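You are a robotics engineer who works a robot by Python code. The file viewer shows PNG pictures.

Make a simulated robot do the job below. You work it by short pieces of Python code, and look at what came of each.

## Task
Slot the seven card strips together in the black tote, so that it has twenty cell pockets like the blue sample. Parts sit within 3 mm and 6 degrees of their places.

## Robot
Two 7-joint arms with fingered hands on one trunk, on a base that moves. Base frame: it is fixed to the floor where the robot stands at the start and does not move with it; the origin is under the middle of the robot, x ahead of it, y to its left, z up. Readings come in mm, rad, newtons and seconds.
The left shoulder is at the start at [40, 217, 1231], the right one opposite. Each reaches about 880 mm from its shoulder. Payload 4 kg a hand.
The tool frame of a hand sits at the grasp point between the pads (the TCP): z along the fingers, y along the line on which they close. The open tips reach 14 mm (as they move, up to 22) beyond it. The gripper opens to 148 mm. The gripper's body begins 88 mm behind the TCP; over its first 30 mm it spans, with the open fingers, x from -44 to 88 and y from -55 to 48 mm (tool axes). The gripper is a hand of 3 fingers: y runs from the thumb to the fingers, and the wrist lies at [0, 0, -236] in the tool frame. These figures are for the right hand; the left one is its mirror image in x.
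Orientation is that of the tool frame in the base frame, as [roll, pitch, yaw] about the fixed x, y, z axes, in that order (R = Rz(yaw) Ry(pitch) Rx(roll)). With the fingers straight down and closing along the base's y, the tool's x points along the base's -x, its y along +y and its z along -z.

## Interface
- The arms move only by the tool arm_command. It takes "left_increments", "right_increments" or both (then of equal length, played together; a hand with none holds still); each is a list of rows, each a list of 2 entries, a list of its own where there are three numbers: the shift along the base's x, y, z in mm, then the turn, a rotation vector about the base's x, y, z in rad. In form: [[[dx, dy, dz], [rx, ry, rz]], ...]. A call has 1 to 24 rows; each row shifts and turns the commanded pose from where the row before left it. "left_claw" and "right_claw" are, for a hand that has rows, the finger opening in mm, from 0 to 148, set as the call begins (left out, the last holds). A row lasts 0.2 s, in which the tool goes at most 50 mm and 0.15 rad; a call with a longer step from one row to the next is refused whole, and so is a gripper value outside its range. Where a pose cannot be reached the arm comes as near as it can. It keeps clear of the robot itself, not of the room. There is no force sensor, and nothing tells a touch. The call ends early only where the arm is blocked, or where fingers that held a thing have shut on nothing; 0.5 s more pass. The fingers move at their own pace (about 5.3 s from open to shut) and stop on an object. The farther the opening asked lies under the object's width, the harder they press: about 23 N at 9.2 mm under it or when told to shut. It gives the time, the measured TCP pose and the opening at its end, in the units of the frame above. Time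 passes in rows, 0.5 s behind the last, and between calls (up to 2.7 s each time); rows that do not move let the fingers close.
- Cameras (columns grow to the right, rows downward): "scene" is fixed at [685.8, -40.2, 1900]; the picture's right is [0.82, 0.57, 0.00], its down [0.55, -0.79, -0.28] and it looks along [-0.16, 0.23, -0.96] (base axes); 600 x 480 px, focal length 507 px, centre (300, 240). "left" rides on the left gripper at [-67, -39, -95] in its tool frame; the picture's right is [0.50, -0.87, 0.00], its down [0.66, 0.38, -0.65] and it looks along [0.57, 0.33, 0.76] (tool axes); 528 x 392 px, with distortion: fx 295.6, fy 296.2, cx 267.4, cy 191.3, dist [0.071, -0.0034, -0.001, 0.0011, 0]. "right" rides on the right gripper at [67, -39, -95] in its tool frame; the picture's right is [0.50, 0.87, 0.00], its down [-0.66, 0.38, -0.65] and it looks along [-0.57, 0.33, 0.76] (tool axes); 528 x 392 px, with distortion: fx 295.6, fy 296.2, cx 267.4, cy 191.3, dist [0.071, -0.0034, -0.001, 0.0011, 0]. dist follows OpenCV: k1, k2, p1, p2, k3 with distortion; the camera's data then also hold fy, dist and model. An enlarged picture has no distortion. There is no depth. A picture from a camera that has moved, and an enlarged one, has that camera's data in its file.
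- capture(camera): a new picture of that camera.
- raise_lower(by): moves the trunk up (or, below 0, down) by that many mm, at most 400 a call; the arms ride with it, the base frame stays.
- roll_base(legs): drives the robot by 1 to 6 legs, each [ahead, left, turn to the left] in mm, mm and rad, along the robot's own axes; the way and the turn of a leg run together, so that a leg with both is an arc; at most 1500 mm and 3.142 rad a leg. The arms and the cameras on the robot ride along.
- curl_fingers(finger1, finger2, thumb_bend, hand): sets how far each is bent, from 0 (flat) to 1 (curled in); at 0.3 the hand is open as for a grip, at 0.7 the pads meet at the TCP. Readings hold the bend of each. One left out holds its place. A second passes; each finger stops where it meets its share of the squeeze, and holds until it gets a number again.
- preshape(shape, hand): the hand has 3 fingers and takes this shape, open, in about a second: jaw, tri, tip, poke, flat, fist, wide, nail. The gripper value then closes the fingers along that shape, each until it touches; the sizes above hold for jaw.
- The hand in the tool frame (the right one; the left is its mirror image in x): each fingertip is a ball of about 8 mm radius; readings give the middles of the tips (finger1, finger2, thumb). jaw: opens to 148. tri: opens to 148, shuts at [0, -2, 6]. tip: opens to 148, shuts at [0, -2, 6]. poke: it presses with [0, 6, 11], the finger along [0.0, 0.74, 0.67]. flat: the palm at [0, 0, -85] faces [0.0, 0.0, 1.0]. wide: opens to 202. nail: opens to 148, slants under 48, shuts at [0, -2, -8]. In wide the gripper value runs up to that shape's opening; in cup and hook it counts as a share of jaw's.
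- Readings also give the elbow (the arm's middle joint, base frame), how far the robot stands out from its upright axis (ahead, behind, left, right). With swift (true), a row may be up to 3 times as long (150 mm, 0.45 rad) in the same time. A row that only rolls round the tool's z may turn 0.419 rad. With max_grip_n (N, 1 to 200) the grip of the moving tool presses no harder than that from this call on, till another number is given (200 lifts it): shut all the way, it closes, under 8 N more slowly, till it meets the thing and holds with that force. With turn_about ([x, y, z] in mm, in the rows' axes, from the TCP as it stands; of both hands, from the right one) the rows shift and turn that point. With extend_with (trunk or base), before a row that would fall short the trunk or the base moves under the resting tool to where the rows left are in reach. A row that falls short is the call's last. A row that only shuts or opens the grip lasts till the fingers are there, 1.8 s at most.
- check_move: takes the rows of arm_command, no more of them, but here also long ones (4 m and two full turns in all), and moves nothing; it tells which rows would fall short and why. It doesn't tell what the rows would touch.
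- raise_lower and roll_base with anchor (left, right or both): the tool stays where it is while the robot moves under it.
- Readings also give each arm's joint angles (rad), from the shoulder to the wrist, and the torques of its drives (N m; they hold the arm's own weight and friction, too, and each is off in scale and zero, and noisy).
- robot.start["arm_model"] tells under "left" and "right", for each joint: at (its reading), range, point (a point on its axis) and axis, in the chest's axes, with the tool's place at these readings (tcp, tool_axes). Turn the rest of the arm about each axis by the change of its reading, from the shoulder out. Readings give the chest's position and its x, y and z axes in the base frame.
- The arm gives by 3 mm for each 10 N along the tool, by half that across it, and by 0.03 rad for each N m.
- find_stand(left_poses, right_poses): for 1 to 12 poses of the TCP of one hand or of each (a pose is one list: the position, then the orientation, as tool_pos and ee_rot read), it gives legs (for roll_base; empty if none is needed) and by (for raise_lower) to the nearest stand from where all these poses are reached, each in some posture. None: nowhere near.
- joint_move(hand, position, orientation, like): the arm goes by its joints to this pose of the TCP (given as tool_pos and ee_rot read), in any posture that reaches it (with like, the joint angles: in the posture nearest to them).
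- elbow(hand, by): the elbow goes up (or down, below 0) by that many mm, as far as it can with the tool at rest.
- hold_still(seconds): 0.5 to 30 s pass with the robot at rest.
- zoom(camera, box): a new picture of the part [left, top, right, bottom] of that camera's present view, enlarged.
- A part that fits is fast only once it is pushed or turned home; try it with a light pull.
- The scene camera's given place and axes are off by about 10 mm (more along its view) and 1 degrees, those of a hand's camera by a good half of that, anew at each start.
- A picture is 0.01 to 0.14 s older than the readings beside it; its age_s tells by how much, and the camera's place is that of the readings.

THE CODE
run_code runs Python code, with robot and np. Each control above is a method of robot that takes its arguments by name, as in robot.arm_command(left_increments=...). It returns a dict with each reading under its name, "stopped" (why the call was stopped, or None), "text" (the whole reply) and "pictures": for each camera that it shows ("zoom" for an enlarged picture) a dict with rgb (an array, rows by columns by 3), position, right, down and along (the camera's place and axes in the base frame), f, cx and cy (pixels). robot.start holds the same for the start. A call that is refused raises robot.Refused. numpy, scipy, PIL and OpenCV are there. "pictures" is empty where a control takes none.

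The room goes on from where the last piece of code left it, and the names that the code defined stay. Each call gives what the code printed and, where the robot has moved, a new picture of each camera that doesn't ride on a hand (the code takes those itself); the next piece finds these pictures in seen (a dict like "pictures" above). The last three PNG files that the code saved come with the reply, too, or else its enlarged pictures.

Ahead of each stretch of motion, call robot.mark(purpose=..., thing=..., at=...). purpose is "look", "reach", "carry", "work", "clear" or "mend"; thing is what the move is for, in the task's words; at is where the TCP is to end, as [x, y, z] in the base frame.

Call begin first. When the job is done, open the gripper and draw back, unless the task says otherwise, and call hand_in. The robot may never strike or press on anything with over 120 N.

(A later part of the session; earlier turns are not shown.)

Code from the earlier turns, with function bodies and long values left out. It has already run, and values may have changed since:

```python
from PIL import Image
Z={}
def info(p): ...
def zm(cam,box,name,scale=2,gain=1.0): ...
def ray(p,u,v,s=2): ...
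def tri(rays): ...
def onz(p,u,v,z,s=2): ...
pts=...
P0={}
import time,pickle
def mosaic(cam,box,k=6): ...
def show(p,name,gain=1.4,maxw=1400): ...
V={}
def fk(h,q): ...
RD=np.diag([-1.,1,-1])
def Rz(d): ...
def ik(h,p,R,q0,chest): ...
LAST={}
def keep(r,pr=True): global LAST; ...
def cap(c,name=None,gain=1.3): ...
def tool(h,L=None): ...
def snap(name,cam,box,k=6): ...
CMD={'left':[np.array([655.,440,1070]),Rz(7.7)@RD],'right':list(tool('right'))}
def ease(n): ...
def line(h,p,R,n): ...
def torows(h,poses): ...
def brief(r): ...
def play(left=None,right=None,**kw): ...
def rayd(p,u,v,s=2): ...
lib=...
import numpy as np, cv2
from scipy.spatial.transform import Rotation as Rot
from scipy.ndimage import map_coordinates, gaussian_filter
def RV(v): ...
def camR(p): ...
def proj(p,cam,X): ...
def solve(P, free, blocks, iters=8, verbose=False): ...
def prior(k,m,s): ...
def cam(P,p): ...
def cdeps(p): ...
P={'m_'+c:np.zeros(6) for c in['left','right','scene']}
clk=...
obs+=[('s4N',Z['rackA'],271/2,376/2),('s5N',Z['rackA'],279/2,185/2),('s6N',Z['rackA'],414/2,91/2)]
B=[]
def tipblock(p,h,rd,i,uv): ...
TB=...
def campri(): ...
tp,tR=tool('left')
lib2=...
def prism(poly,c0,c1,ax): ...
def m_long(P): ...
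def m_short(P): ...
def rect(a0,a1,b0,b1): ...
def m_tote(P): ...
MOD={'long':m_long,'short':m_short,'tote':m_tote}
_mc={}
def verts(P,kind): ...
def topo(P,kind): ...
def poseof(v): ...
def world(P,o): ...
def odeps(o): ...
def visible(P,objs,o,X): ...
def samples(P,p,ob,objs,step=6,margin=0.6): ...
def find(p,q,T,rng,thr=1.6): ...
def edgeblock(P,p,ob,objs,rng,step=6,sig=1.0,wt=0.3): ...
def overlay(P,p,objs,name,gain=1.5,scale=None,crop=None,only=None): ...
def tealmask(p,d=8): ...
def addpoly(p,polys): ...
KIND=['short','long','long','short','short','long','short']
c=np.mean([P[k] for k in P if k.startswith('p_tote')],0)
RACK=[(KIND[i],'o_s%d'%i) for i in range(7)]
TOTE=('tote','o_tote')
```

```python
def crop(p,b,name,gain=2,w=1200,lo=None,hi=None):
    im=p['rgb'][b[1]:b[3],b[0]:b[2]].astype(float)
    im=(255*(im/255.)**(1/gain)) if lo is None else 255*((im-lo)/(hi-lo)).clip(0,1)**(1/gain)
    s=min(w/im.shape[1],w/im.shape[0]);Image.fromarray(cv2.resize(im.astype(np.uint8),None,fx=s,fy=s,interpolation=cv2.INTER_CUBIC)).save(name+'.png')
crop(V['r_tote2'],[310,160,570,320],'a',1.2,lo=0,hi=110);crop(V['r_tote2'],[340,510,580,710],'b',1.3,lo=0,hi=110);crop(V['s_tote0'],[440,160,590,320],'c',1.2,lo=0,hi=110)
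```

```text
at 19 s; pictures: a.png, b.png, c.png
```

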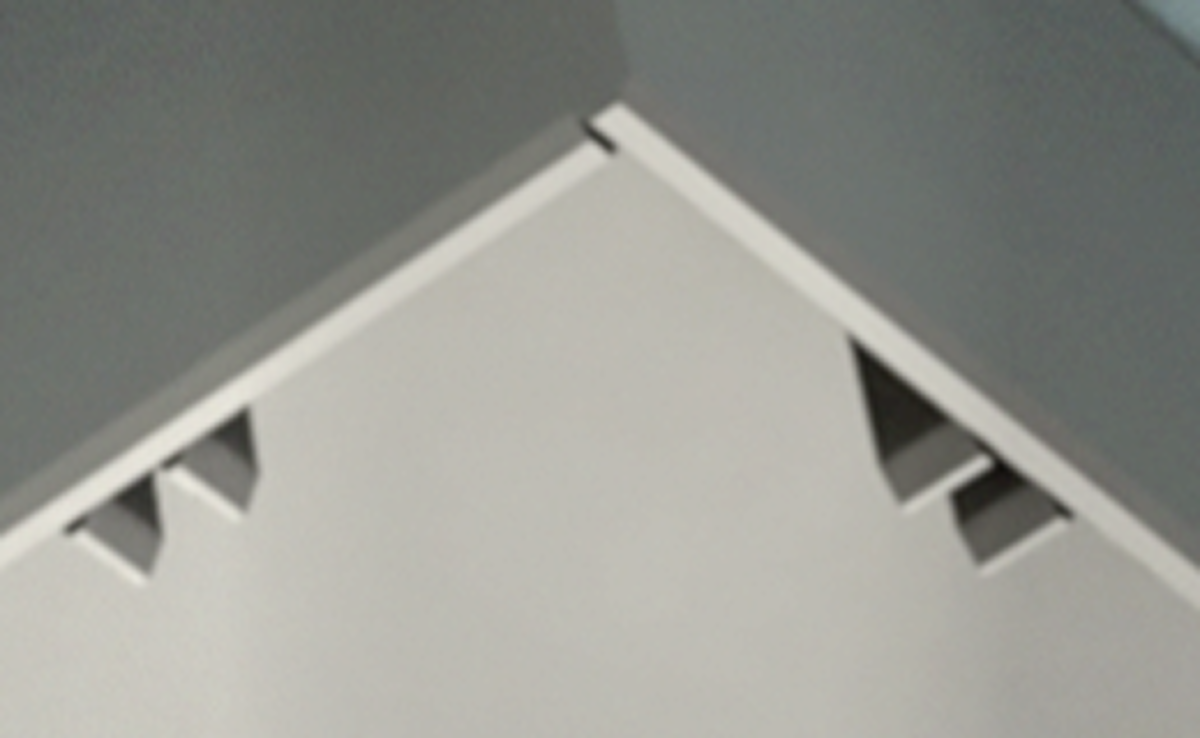

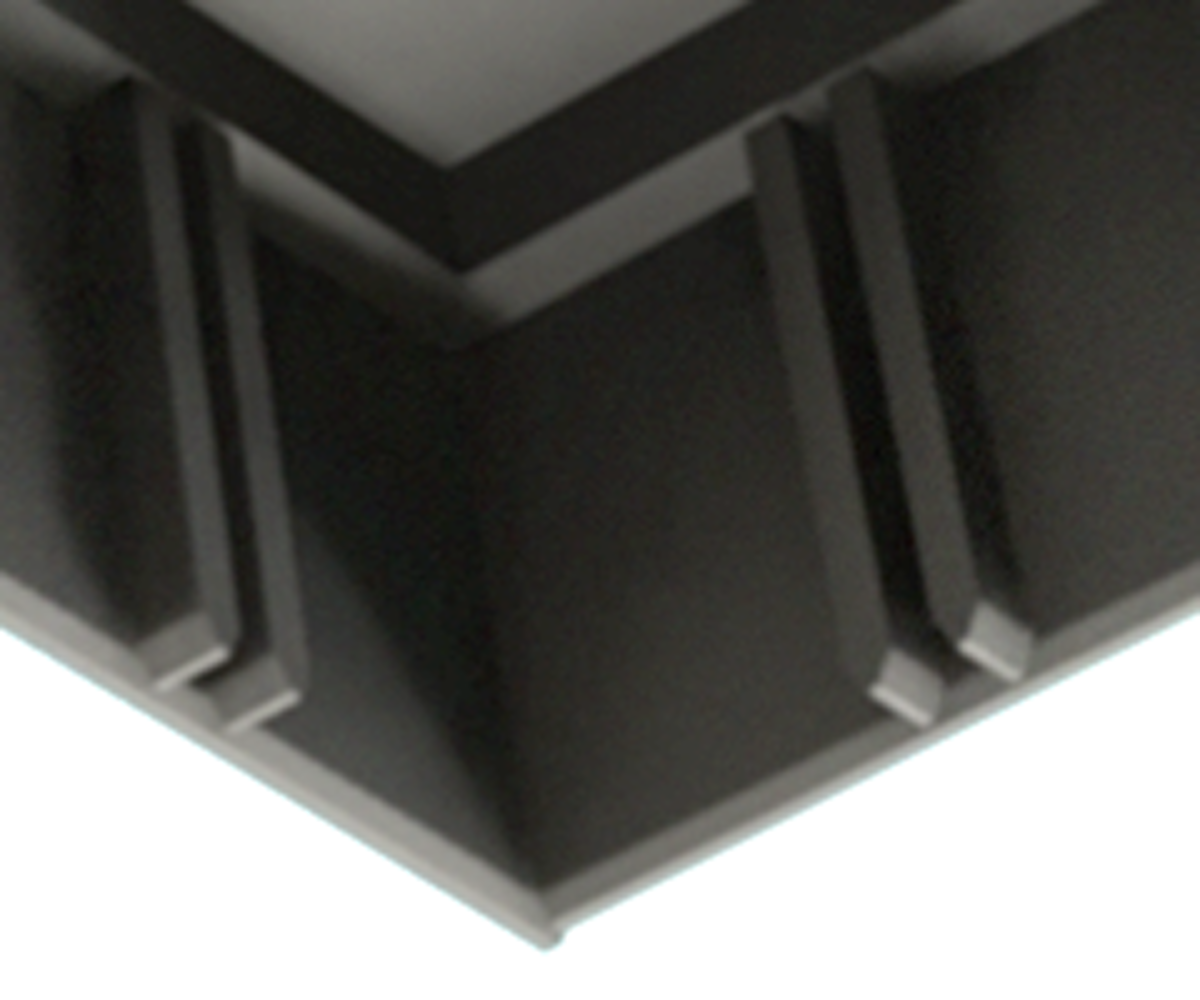

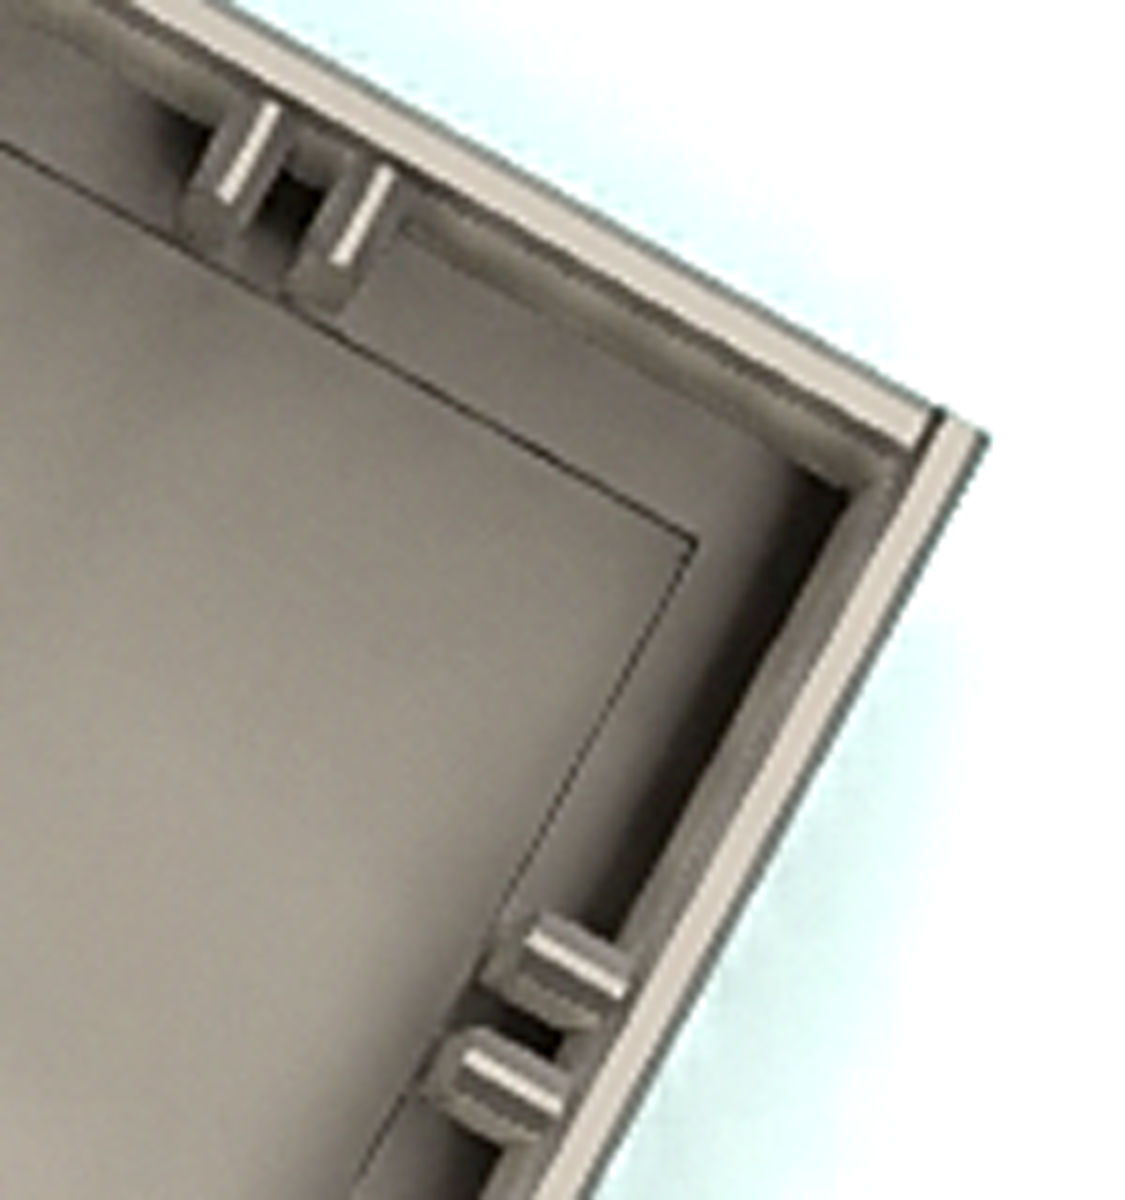

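```python
def m_tote(P):
    W,L,H,t,rd,rt,g,rh,rc,lw,lh,fl,bw,bh,rf,g2=P['sh_tote'];px,py=P['pitch'];w=W/2-t;l=L/2-t
    out=[]
    def wall(s,a): return [(s*a,0),(s*a,H-bh),(s*(a+bw),H),(s*(a+t-bw),H),(s*(a+t),H-bh),(s*(a+t),0)]
    for s in(1,-1):
        out.append(prism(wall(s,w),-L/2,L/2,(0,2,1)))
        out.append(prism(wall(s,l),-w,w,(1,2,0)))
        out.append(prism([(s*(w-lw),-l+lw),(s*w,-l),(s*w,l),(s*(w-lw),l-lw)],fl,lh,(0,1,2)))
        out.append(prism([(-w+lw,s*(l-lw)),(-w,s*l),(w,s*l),(w-lw,s*(l-lw))],fl,lh,(0,1,2)))
    def rib(u,k,g): return [(u+k*g/2,lh),(u+k*g/2,rh-rc),(u+k*(g/2+rt/2-rf/2),rh),(u+k*(g/2+rt/2+rf/2),rh),(u+k*(g/2+rt),rh-rc),(u+k*(g/2+rt),lh)]
    for s in(1,-1):
        for k in(1,-1):
            for u in(-px,0,px): out.append(prism(rib(u,k,g),s*(l-rd),s*l,(0,2,1)))
            for u in np.array([1.5,.5,-.5,-1.5])*py: out.append(prism(rib(u,k,g2),s*(w-rd),s*w,(1,2,0)))
    return out
MOD['tote']=m_tote;_mc.clear()
P['sh_tote']=np.array([117.8,145.8,44.5,3,5,3,2.7,44.5,2.5,5.5,9,3,.75,1.6,.6,2.7]);P['o_tote'][:3]+=[0,.4,-.3]
P['sh_long']=np.array([138.5,62,1.8,2.4,2.8,32,2,2,6,6,7.5]);P['sh_short']=np.array([110.5,62,2.4,2.5,32,2,2,6,6])
for i in range(7): P['o_s%d'%i][2]-=1
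NOM={'left':np.array([-67,-38.7,-95.]),'right':np.array([67,-38.7,-95.])}
TB+=[tipblock(Z['r_all'],'right',LAST,i,np.array(u)/2) for i,u in [(2,[(181,190),(150,140),(100,127)]),(0,[(915,188),(950,140),(1000,127)]),(1,[(542,557)])]]
SH0={k:P[k].copy() for k in['sh_long','sh_short','sh_tote','pitch']}
def shpri(): return [prior(k,v,1.0) for k,v in SH0.items()]
RV_=['s_rack0','r_rack0','l_rack1','l_rack2','r_rack2'];TV_=['s_tote0','r_tote0','r_tote1','r_tote2']
Bpt=[b for b,o in zip(B,obs) if o[0].startswith(('screw','bs','bl0'))]
def flat(k): return ([k],lambda P:P[k][3:5]/0.02,None)
def rackpri():
    return [(['o_s%d'%i,'o_s0'] if i else ['o_s0'],lambda P,i=i:np.r_[(P['o_s%d'%i][2]-P['o_s0'][2])/.1,P['o_s%d'%i][3]/3,P['o_s%d'%i][4]/.05],None) for i in range(7)]
t0=time.time()
for it,rng in enumerate([8,6,5,4,3,3,2.5]):
    EB=[edgeblock(P,V[n],ob,RACK,rng) for n in RV_ for ob in RACK]+[edgeblock(P,V[n],TOTE,[TOTE],rng) for n in TV_]
    EB=[b for b in EB if b]
    fr=[k for k in P if not(k in SH0 and it<2) and (not k.startswith('p_') or k[2:].startswith(('screw','bs','bl0')))]
    sd=solve(P,fr,EB+Bpt+TB+campri()+shpri()+rackpri()+[flat('o_tote')],4)
    r=np.concatenate([b[1](P) for b in EB]);print(rng,len(r),np.median(abs(r)),time.time()-t0)
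for k in fr:
    if not k.startswith('p_'): print(k,P[k],sd[k] if k[0] in'mo' else '')
overlay(P,V['l_rack2'],RACK,'a',crop=[0,0,1200,860]);overlay(P,V['r_tote2'],[TOTE],'b',gain=2);overlay(P,V['s_rack0'],RACK,'c');
```

```text
8 15656 0.8626957699678715 1.9925470352172852
6 15613 0.7372094412068741 3.643974781036377
5 15392 0.32954747116837113 5.458758592605591
4 15035 0.2391287660456268 7.241764545440674
3 14640 0.1963379066064436 8.968748569488525
3 14692 0.18745574877131363 10.706387042999268
2.5 14566 0.17899430244647352 12.349264144897461
m_left [-4.01 -0.07  4.87  0.32 -0.26  0.43] [0.42 0.48 0.8  0.09 0.11 0.1 ]
m_right [-1.7  -5.62 -2.57  0.04 -0.12 -0.03] [0.66 0.6  0.77 0.07 0.09 0.09]
m_scene [-3.65 -2.18 -2.56 -0.58 -0.02  0.08] [1.   0.89 1.21 0.04 0.05 0.07]
e_scene [-0. -0.  0. -0. -0. -0.] 
e_r0 [-0.18 -0.22  0.17  0.02  0.06 -0.02] 
e_r1 [-0.43  0.53 -0.15 -0.07 -0.1   0.05] 
e_r2 [ 0.37 -0.17 -0.03  0.03  0.1  -0.04] 
e_l0 [0. 0. 0. 0. 0. 0.] 
e_l1 [ 0.39 -0.43 -0.23 -0.   -0.02 -0.01] 
e_l2 [-0.14  0.29  0.22 -0.02  0.01 -0.  ] 
rt [8.04] 
pitch [28.   27.99] 
sh_long [138.92  61.55   1.34   1.95   2.49  31.85   2.37   2.88   6.     8.14   7.5 ] 
sh_short [110.95  61.53   2.07   2.82  31.01   2.05   2.42   6.04   7.93] 
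sh_tote [117.94 145.96  44.07   3.     4.46   2.96   2.61  44.12   1.81   5.07   9.26   2.28   0.75   1.35   0.81   2.61] 
o_s0 [668.12 400.1  859.04   1.77  -0.01   7.74] [0.57 0.52 0.83 0.06 0.04 0.09]
o_s1 [663.8  431.65 859.04  -1.76  -0.     7.75] [0.59 0.54 0.83 0.07 0.04 0.08]
o_s2 [659.52 463.42 859.01  -1.68   0.     7.76] [0.62 0.56 0.83 0.08 0.04 0.08]
o_s3 [655.16 495.38 859.03  -1.56   0.02   7.78] [0.65 0.58 0.83 0.1  0.04 0.09]
o_s4 [650.85 527.16 859.04   2.09   0.     7.79] [0.68 0.61 0.83 0.1  0.04 0.09]
o_s5 [646.63 558.46 858.99  -1.76  -0.01   7.78] [0.71 0.63 0.83 0.12 0.04 0.09]
o_s6 [642.24 590.52 859.02   2.06   0.     7.79] [0.74 0.68 0.83 0.2  0.05 0.11]
o_tote [663.33 -47.7  851.48   0.01   0.     5.69] [0.53 0.53 0.82 0.02 0.02 0.08]
at 19 s; pictures: a.png, b.png, c.png
```

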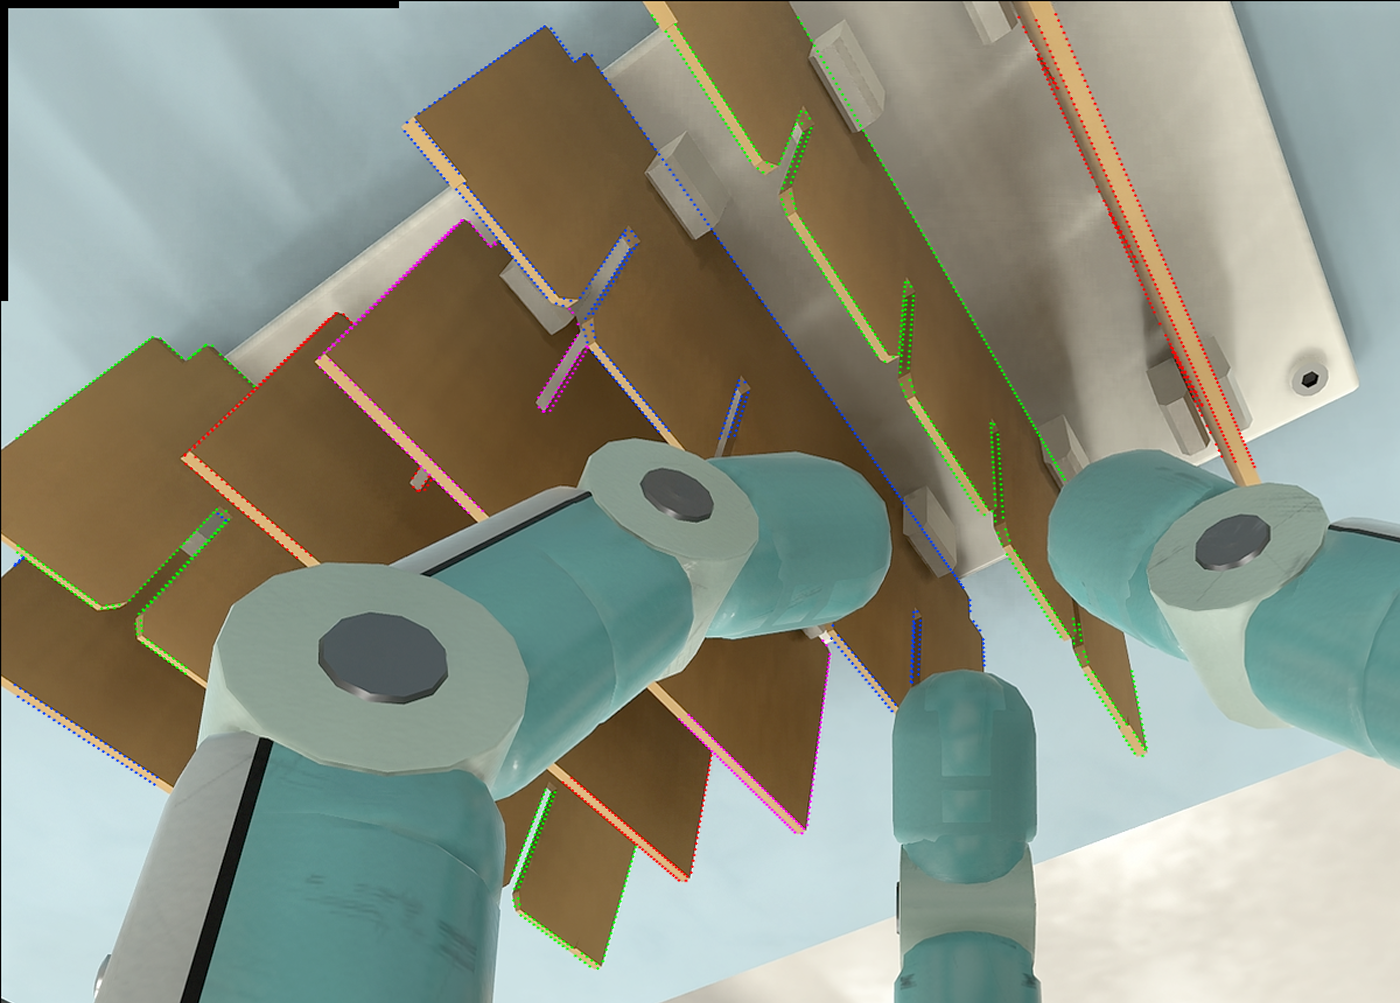

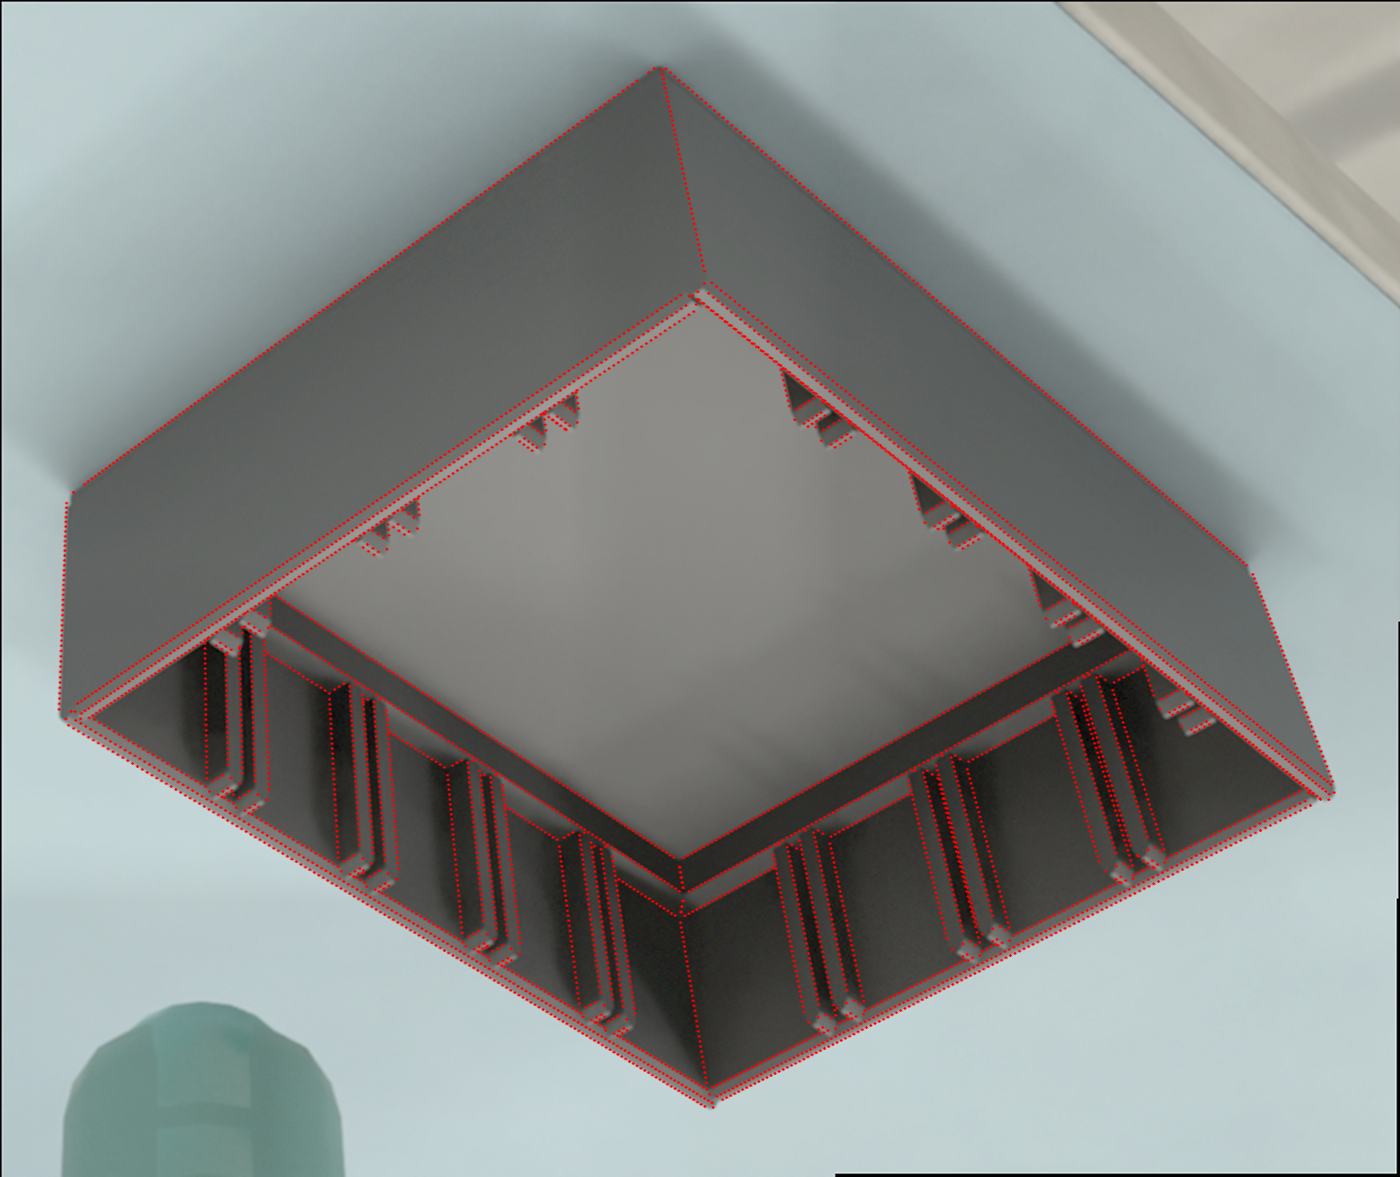

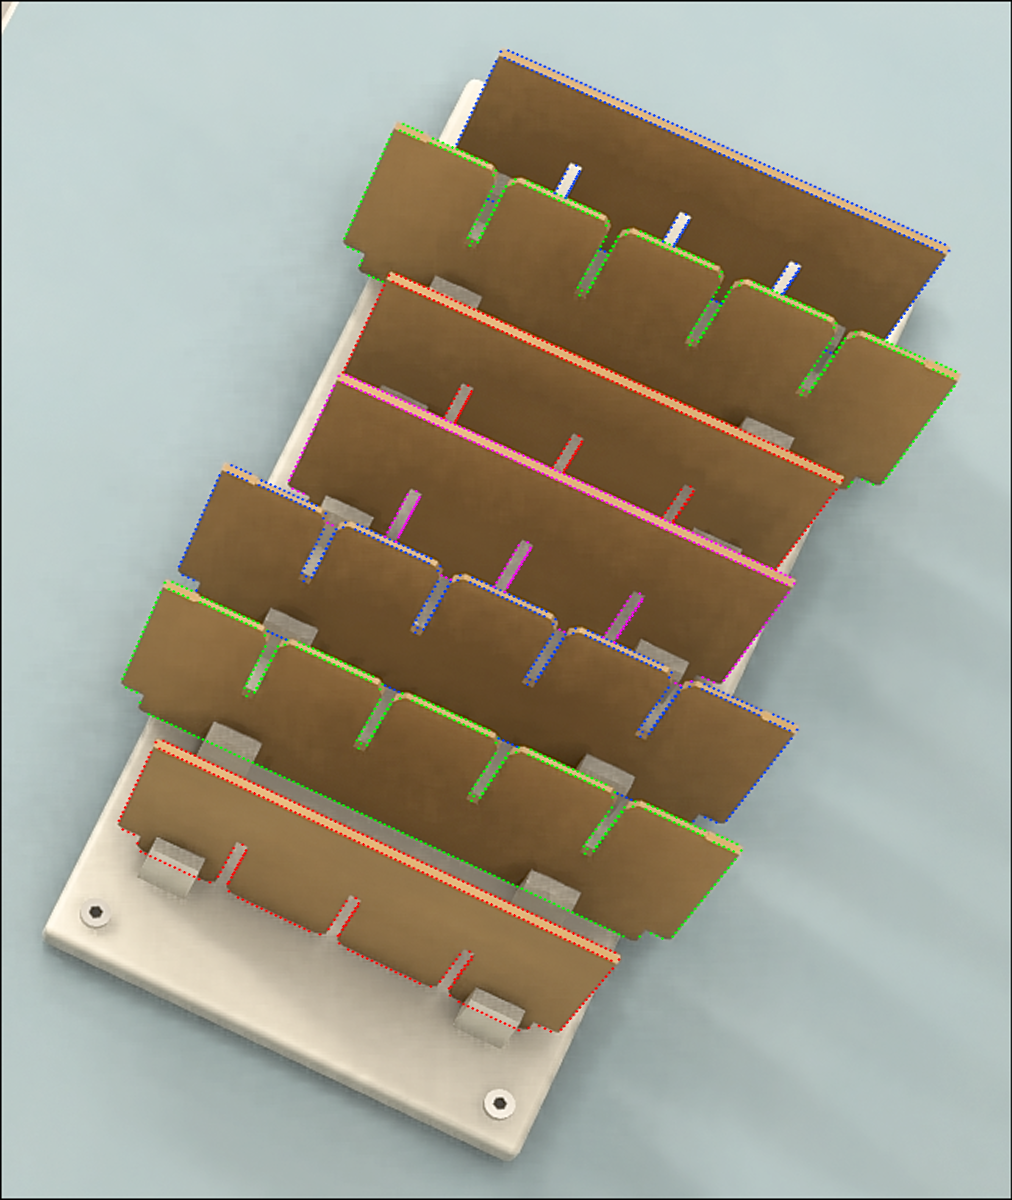

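```python
p=V['l_rack2'];o,Rc=cam(P,p);tp,tR=tool('left')
def tray(p,u,v):
    o,Rc=cam(P,p);d=Rc@np.array([(u-p['cx'])/p['f'],(v-p['cy'])/p['f'],1]);return tR.T@(o-tp),tR.T@d
for n,uv,x in [('dip',(1056,465),-8.8),('pip',(1420,545),-11.5),('dip back',(1135,435),-8),('dip front',(985,495),-8),('distal back',(1045,412),-4),('tip back',(990,387),-4)]:
    o,d=tray(p,*uv);print(n,o+d*(x-o[0])/d[0])
a=np.array([-.866,.5,0]);s=np.array([-.5,-.866,0])
for n,uv,x in [('dip',(582,424),8.8),('pip',(329,563),9.8)]:
    o,d=tray(p,*uv);X=o+d*(x-o@s)/(d@s);print(n,X,X@a)
for n in ['l_rack1','l_rack2']:
    p=V[n];e=P['e_'+p['stop']];tp_,tR_=tool('left',p['rd'])
    print(n,'tcp by vision',np.array(p['position'])+e[:3]-tR_@NOM['left'],'read',tp_,'cmd',p['cmd']['left'][0])
```

```text
dip [ -8.8  -30.22 -14.15]
pip [-11.5  -50.38 -42.6 ]
dip back [ -8.   -38.16 -13.85]
dip front [ -8.   -22.42 -12.85]
distal back [ -4.   -31.05   2.51]
tip back [ -4.   -26.02  13.06]
dip [-35.29  10.22  -9.94] 35.6735739733537
pip [-47.62  16.18 -41.17] 49.32943090756555
l_rack1 tcp by vision [ 655.58  441.58 1068.13] read [ 654.5  440.5 1070.1] cmd [ 655.  440. 1070.]
l_rack2 tcp by vision [663.56 432.9  961.58] read [663.4 432.3 962.5] cmd [664. 432. 963.]
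at 19 s; pictures: none, as the robot has not moved
```

```python
def grasp_pose(i,depth=9.5,dy=3.1,up=0):
    t,R=poseof(P['o_s%d'%i]);return t+R@np.array([0,dy,61.5-depth+6.2+up]),R@RD
gp,gR=grasp_pose(1);gp=gp+[0.3,-0.3,0.5];print(gp)
robot.mark(purpose='reach',thing='first long card strip in the rack',at=gp.tolist())
r=play(line('left',gp+gR@[0,0,-22],gR,4)+[(gp+gR@[0,0,-22*(1-s)],gR) for s in (0.3,0.6,0.85,1)],left_claw=18)
NS=[3]
def newstop():
    n=NS[0];NS[0]+=1;P['e_l%d'%n]=np.zeros(6);P['e_r%d'%n]=np.zeros(6);return n
def shot(n,c,tag,box,k):
    p=snap('%s_%s%d'%(c[0],tag,n),c,box,k);p['stop']='scene' if c=='scene' else c[0]+str(n);p['mask']=tealmask(p);return p
n=newstop();p=shot(n,'left','rack',[0,0,528,392],2.5)
overlay(P,p,RACK,'a');
```

```text
[663.44 436.19 917.61]
t 20.9 stopped None pos [663.1 435.4 917.8] err [-0.34 -0.79  0.19] rot err deg [ 0.02 -0.11 -0.15] gap 17.9 tips [[-13.8, 7.8, 5.7], [13.1, 8.5, 6.3], [0.4, -17.1, 6.1]] bend [0.65, 0.65, 0.65]
  q [1.607, 1.257, -1.866, 1.785, -2.044, 1.538, -1.358] tau [11.91, 0.04, 6.27, 0.27, -0.07, -0.08, 0.06] chest [233.3, 0.2, 1229.1]
at 21 s; pictures: scene, a.png
```

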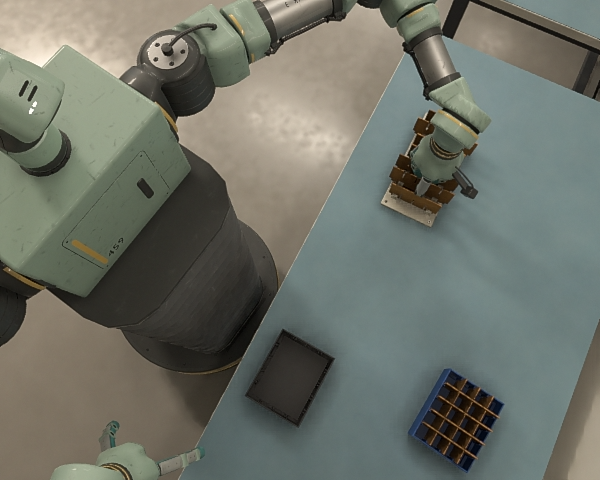

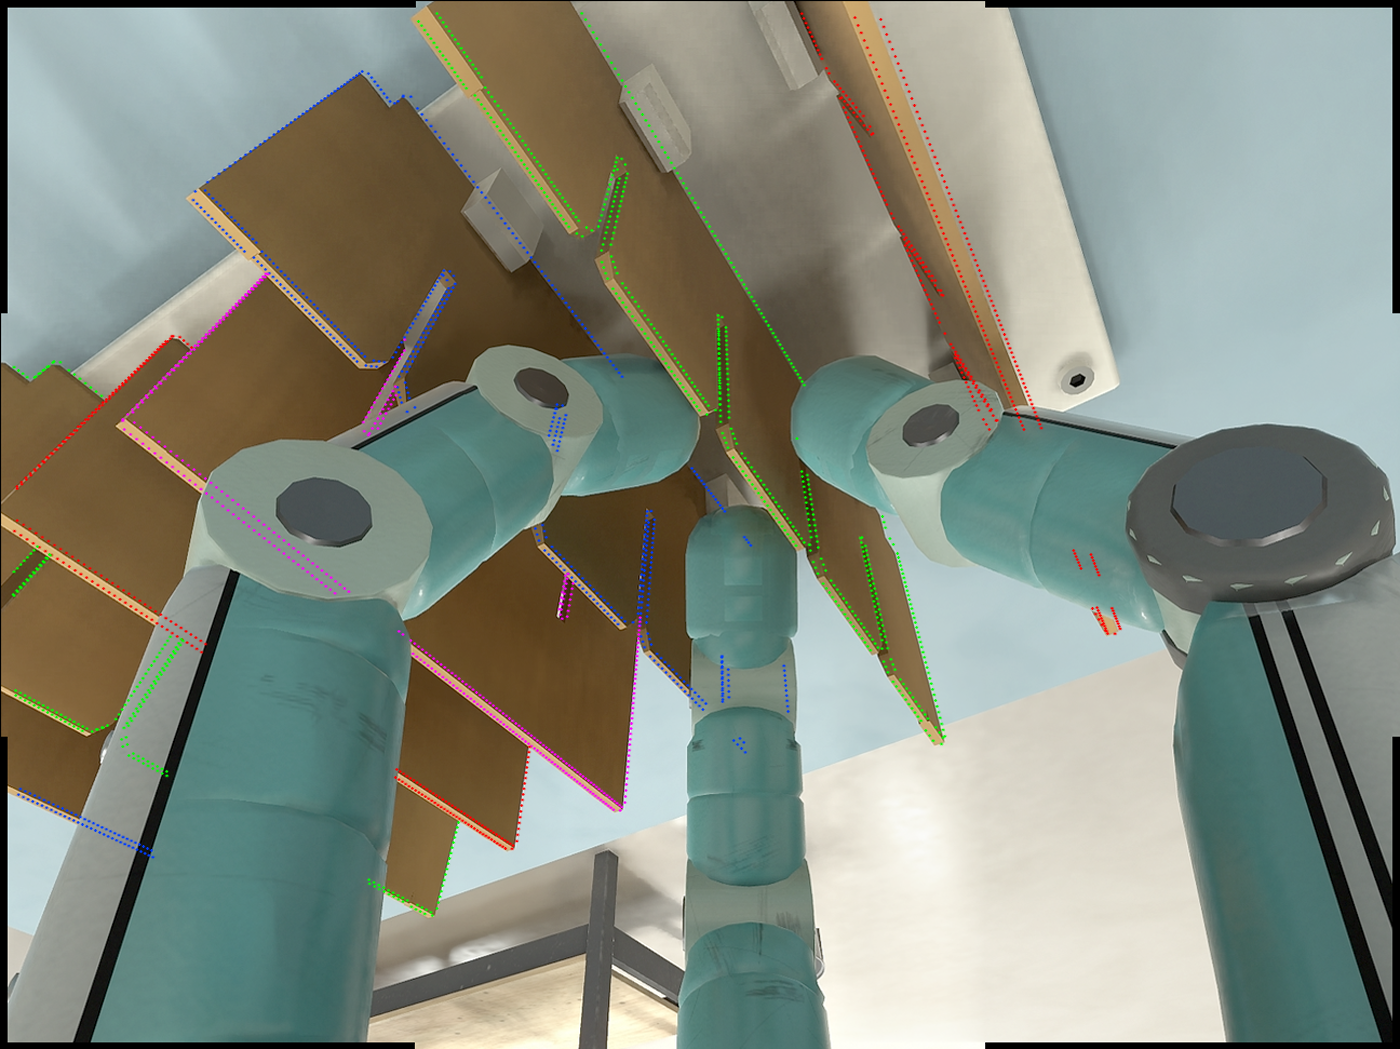

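```python
s=1400/p['rgb'].shape[1]
FP=[[(30,1100),(100,735),(165,580),(190,485),(245,432),(345,432),(425,380),(462,370),(478,340),(545,338),(640,345),(690,372),(725,425),(715,475),(660,500),(565,505),(445,620),(430,700),(415,1100)],
[(770,420),(790,372),(835,346),(885,346),(930,372),(990,372),(1030,398),(1190,420),(1300,415),(1450,480),(1450,1100),(1190,1100),(1145,740),(1150,665),(1020,618),(900,560),(845,515),(790,480)],
[(678,545),(705,502),(770,496),(805,540),(812,760),(840,1100),(668,1100)]]
FPN=[(np.array(q)/s-[p['cx'],p['cy']])/p['f'] for q in FP]
def shot(n,c,tag,box,k):
    p=snap('%s_%s%d'%(c[0],tag,n),c,box,k);p['stop']='scene' if c=='scene' else c[0]+str(n);p['mask']=tealmask(p)
    if c=='left': addpoly(p,[q*p['f']+[p['cx'],p['cy']] for q in FPN])
    return p
addpoly(p,[q*p['f']+[p['cx'],p['cy']] for q in FPN])
for nm in ['l_rack1','l_rack2','l_rack3']:
    q=V[nm];tp_,tR_=tool('left',q['rd']);print(np.round(tR_.T@camR(q),4).tolist(),tR_.T@(q['position']-tp_))
al=0.7565;sa=np.sqrt(1-al*al);c30=np.sqrt(3)/2
RM=np.array([[.5,-c30,0],[al*c30,al*.5,-sa],[sa*c30,sa*.5,al]]).T
def vtool(P,p):
    e=P['e_'+p['stop']];R=RV(e[3:])@camR(p)@RM.T;return np.array(p['position'])+e[:3]-R@NOM['left'],R
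def inhand(P,p,key):
    tp,tR=vtool(P,p);t,R=poseof(P[key]);return tR.T@(t-tp),tR.T@R
def pih(ih):
    t,R=ih;print('in hand: top centre',t+R@[0,0,61.5],'bottom centre',t,'rot',Rot.from_matrix(R@RD).as_rotvec(degrees=True))
def fit(views,free,extra=[],rngs=(8,6,4,3,2.5),step=6):
    # views: (picture, objects fitted, all objects)
    for rng in rngs:
        EB=[edgeblock(P,p,ob,al_,rng,step) for p,obs_,al_ in views for ob in obs_];EB=[b for b in EB if b]
        sd=solve(P,free,EB+campri()+extra,4)
    print('fit',[(len(r),round(float(np.median(abs(r))),2)) for r in [b[1](P) for b in EB] if len(r)])
    return sd
fit([(p,RACK,RACK)],['e_l3'],rngs=(12,10,8,6,4,3))
print(P['e_l3']);pih(inhand(P,p,'o_s1'));print(vtool(P,p)[0]-CMD['left'][0])
overlay(P,p,RACK,'a');
```

```text
[[0.5006, 0.6554, 0.5655], [-0.8657, 0.3787, 0.3274], [0.0004, -0.6535, 0.7569]] [-67.89 -37.29 -93.26]
[[0.5009, 0.6552, 0.5655], [-0.8655, 0.3786, 0.3279], [0.0007, -0.6537, 0.7568]] [-67.33 -38.43 -93.86]
[[0.4999, 0.6548, 0.5668], [-0.8661, 0.3784, 0.3267], [-0.0005, -0.6543, 0.7563]] [-68.43 -36.62 -94.19]
fit [(188, 0.28), (382, 0.43), (287, 0.25), (232, 0.13), (165, 0.23), (83, 0.19), (22, 0.15)]
[-0.06 -0.4  -0.06 -0.04 -0.03 -0.06]
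in hand: top centre [ 1.15 -3.65 -3.56] bottom centre [ 1.26 -3.59 57.94] rot [-0.05  0.1  -0.21]
[ 0.79  0.99 -0.78]
at 21 s; pictures: a.png
```

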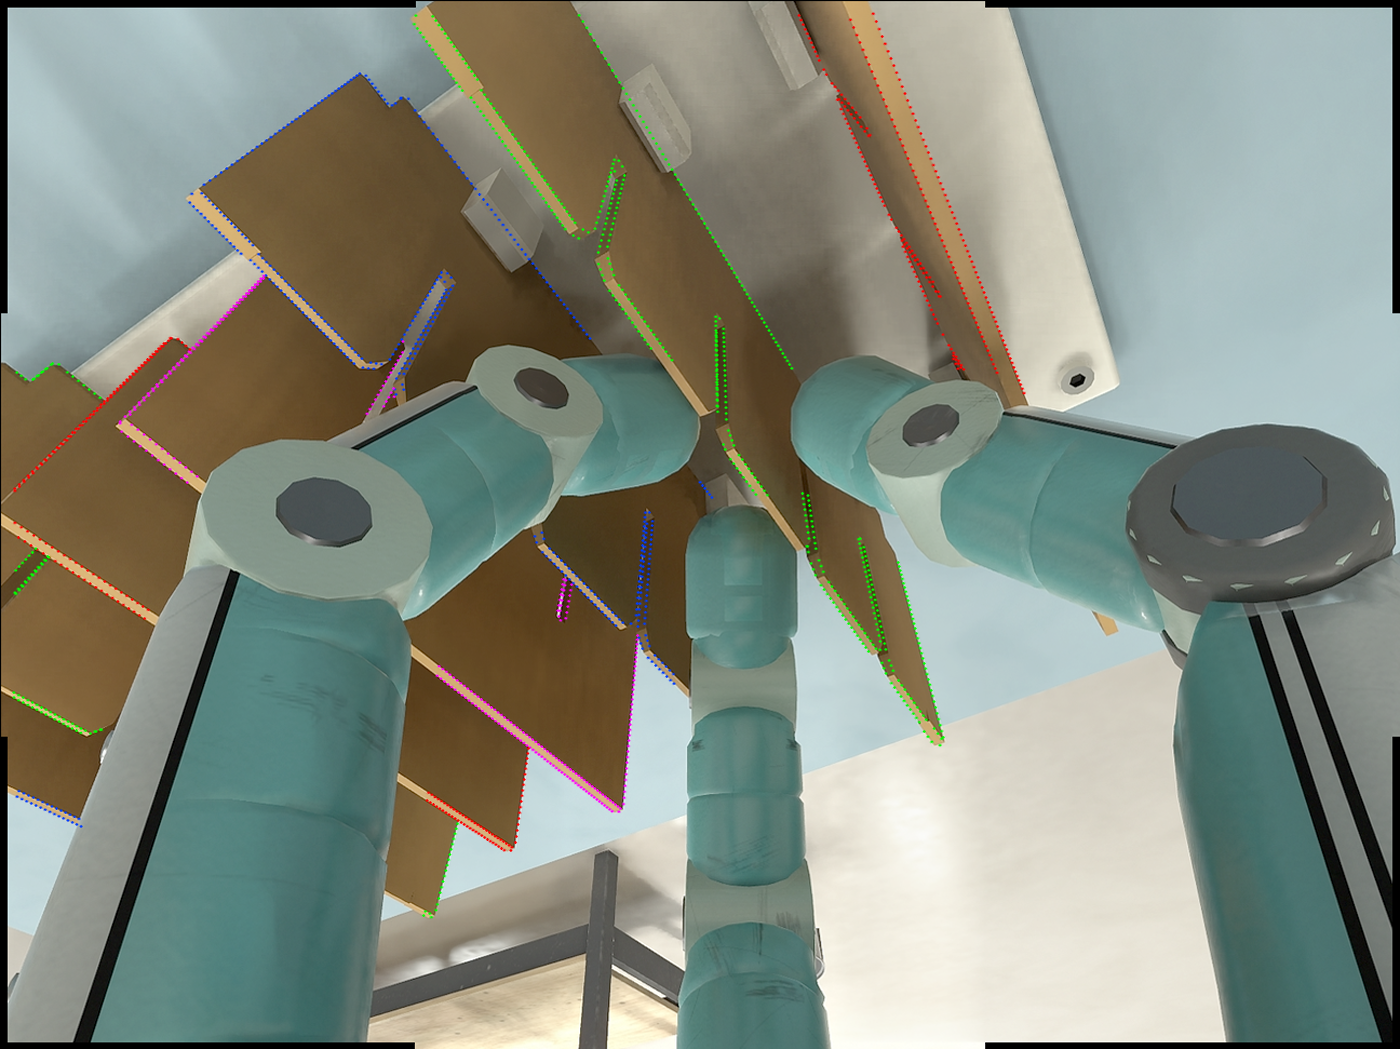

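```python
def hold(n=1): return [(CMD['left'][0].copy(),CMD['left'][1].copy())]*n
r=play(hold(1),left_claw=0,max_grip_n=12)
n=newstop();p=shot(n,'left','rack',[0,0,528,392],2.5)
P['o_h']=P['o_s1'].copy();HELD=('long','o_h');rest=[o for o in RACK if o[1]!='o_s1']
fit([(p,rest,rest+[HELD])],['e_l%d'%n],rngs=(14,10,8,6,4,3))
fit([(p,[HELD],rest+[HELD])],['o_h'],rngs=(14,10,8,6,4,3))
print(P['o_h'],P['o_s1']);pih(inhand(P,p,'o_h'));print(vtool(P,p)[0]-CMD['left'][0])
overlay(P,p,rest+[HELD],'a');
```

```text
t 22.2 stopped None pos [662.8 435.4 917.7] err [-0.64 -0.79  0.09] rot err deg [ 0.02 -0.11 -0.15] gap 2.5 tips [[-6.1, 3.6, 5.3], [6.1, 4.0, 5.4], [-0.1, -8.7, 6.4]] bend [0.71, 0.71, 0.69]
  q [1.606, 1.257, -1.866, 1.785, -2.044, 1.536, -1.358] tau [12.0, -0.64, 6.33, -0.36, 0.0, -0.02, 0.01] chest [233.2, 0.3, 1229.1]
fit [(195, 0.24), (265, 0.17), (218, 0.16), (153, 0.23), (77, 0.25), (22, 0.26)]
fit [(368, 0.4)]
[664.13 431.62 861.34  -1.69  -0.23   7.59] [663.8  431.65 859.04  -1.76  -0.     7.75]
in hand: top centre [ 0.58 -4.2  -6.23] bottom centre [ 0.46 -4.07 55.27] rot [-0.12 -0.11 -0.01]
[ 0.27  1.24 -1.16]
at 22 s; pictures: scene, a.png
```

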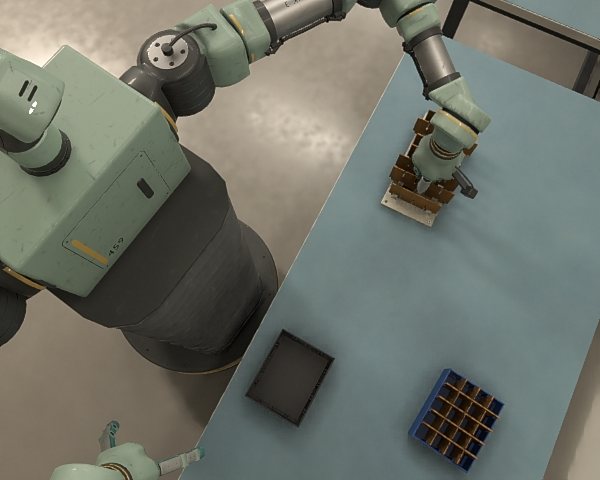

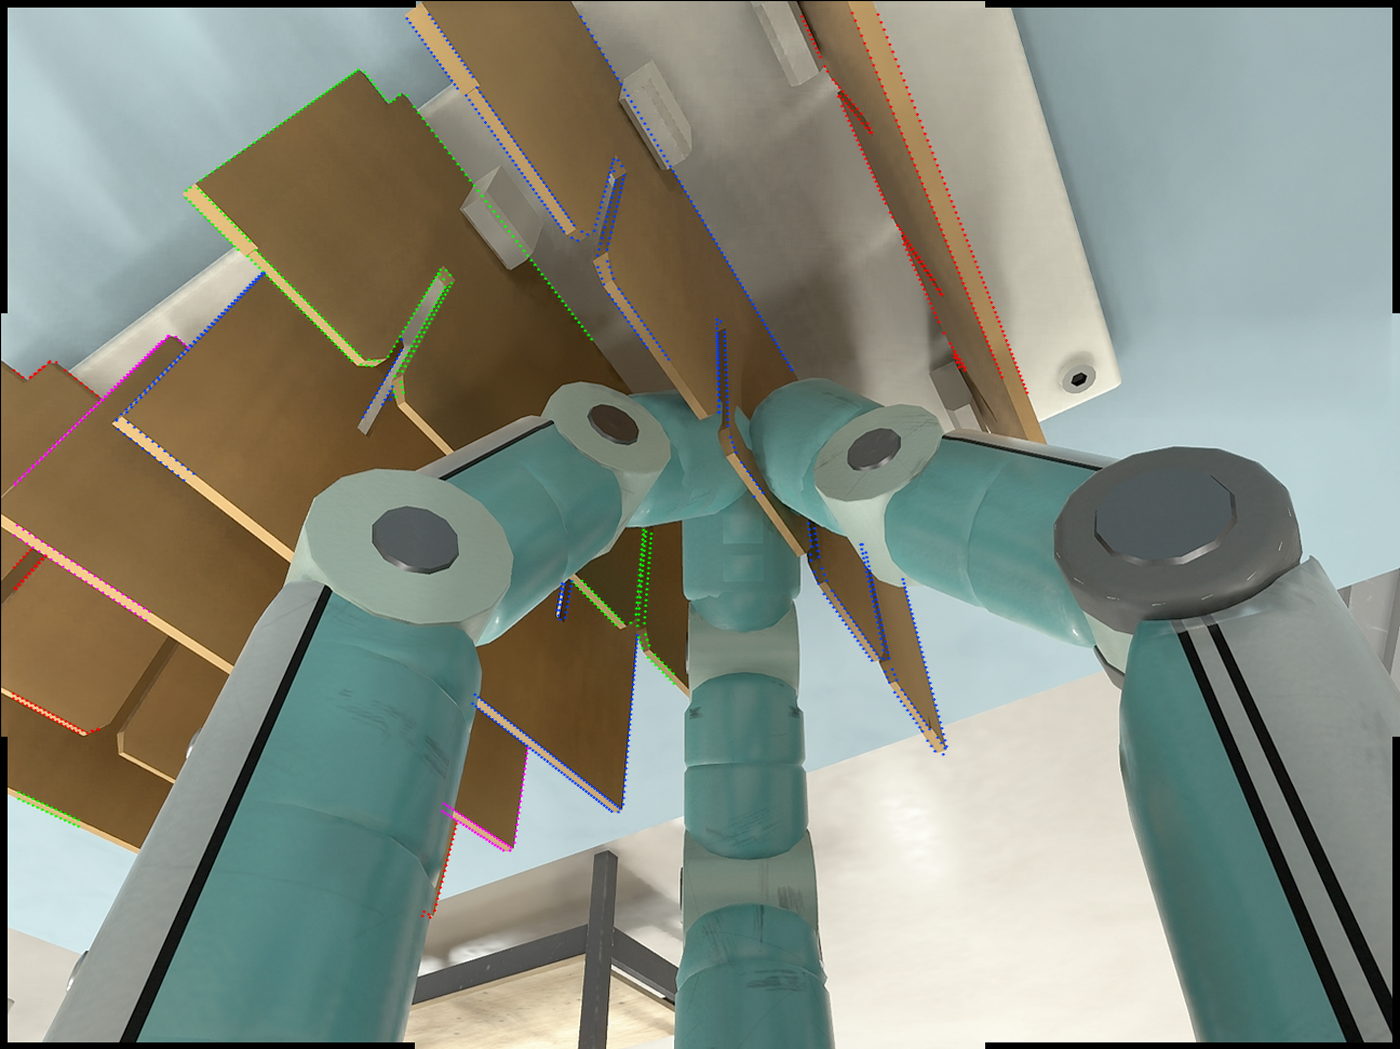

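```python
s=1400/p['rgb'].shape[1]
FP2=[[(10,1100),(180,735),(280,575),(300,500),(345,462),(420,462),(535,408),(548,378),(610,374),(690,386),(705,430),(712,470),(790,565),(808,600),(815,760),(840,1100),(668,1100),(676,535),(630,540),(490,650),(480,720),(415,1100)],
[(742,420),(760,392),(800,370),(850,372),(880,397),(940,405),(965,422),(1110,448),(1250,440),(1320,545),(1450,700),(1450,1100),(1160,1100),(1110,740),(1095,660),(960,612),(860,570),(805,515),(760,480)]]
FPN2=[(np.array(q)/s-[p['cx'],p['cy']])/p['f'] for q in FP2]
def remask(p):
    p['mask']=tealmask(p,6)
    if p['cam']=='left':
        g=p['rd']['left_finger_gap']
        for F_ in ([FPN2] if g<6 else [FPN,FPN2] if g<15 else [FPN]): addpoly(p,[q*p['f']+[p['cx'],p['cy']] for q in F_])
def shot(n,c,tag,box,k):
    p=snap('%s_%s%d'%(c[0],tag,n),c,box,k);p['stop']='scene' if c=='scene' else c[0]+str(n);remask(p);return p
remask(p)
ps=shot(n,'scene','rack',[376,130,490,232],6)
P['o_h']=P['o_s1'].copy()
fit([(p,rest,rest+[HELD])],['e_l%d'%n],rngs=(4,3))
fit([(p,[HELD],rest+[HELD]),(ps,[HELD],rest+[HELD])],['o_h'],rngs=(5,4,4,3,3))
print(P['o_h'],P['o_s1']);pih(inhand(P,p,'o_h'));print(vtool(P,p)[0]-CMD['left'][0])
overlay(P,p,rest+[HELD],'a',crop=[350,0,950,720]);overlay(P,ps,rest+[HELD],'b',only=[HELD]);zm('left',[230,135,330,225],'c',gain=1.5);
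```

```text
fit [(234, 0.25), (282, 0.18), (242, 0.12), (168, 0.19), (123, 0.18), (40, 0.17)]
fit [(387, 0.33), (243, 0.3)]
[663.6  431.63 860.5   -1.86   0.     7.67] [663.8  431.65 859.04  -1.76  -0.     7.75]
in hand: top centre [ 0.86 -3.92 -5.39] bottom centre [ 0.99 -3.96 56.11] rot [ 0.04  0.12 -0.1 ]
[ 0.27  1.24 -1.16]
at 22 s; pictures: a.png, b.png, c.png
```

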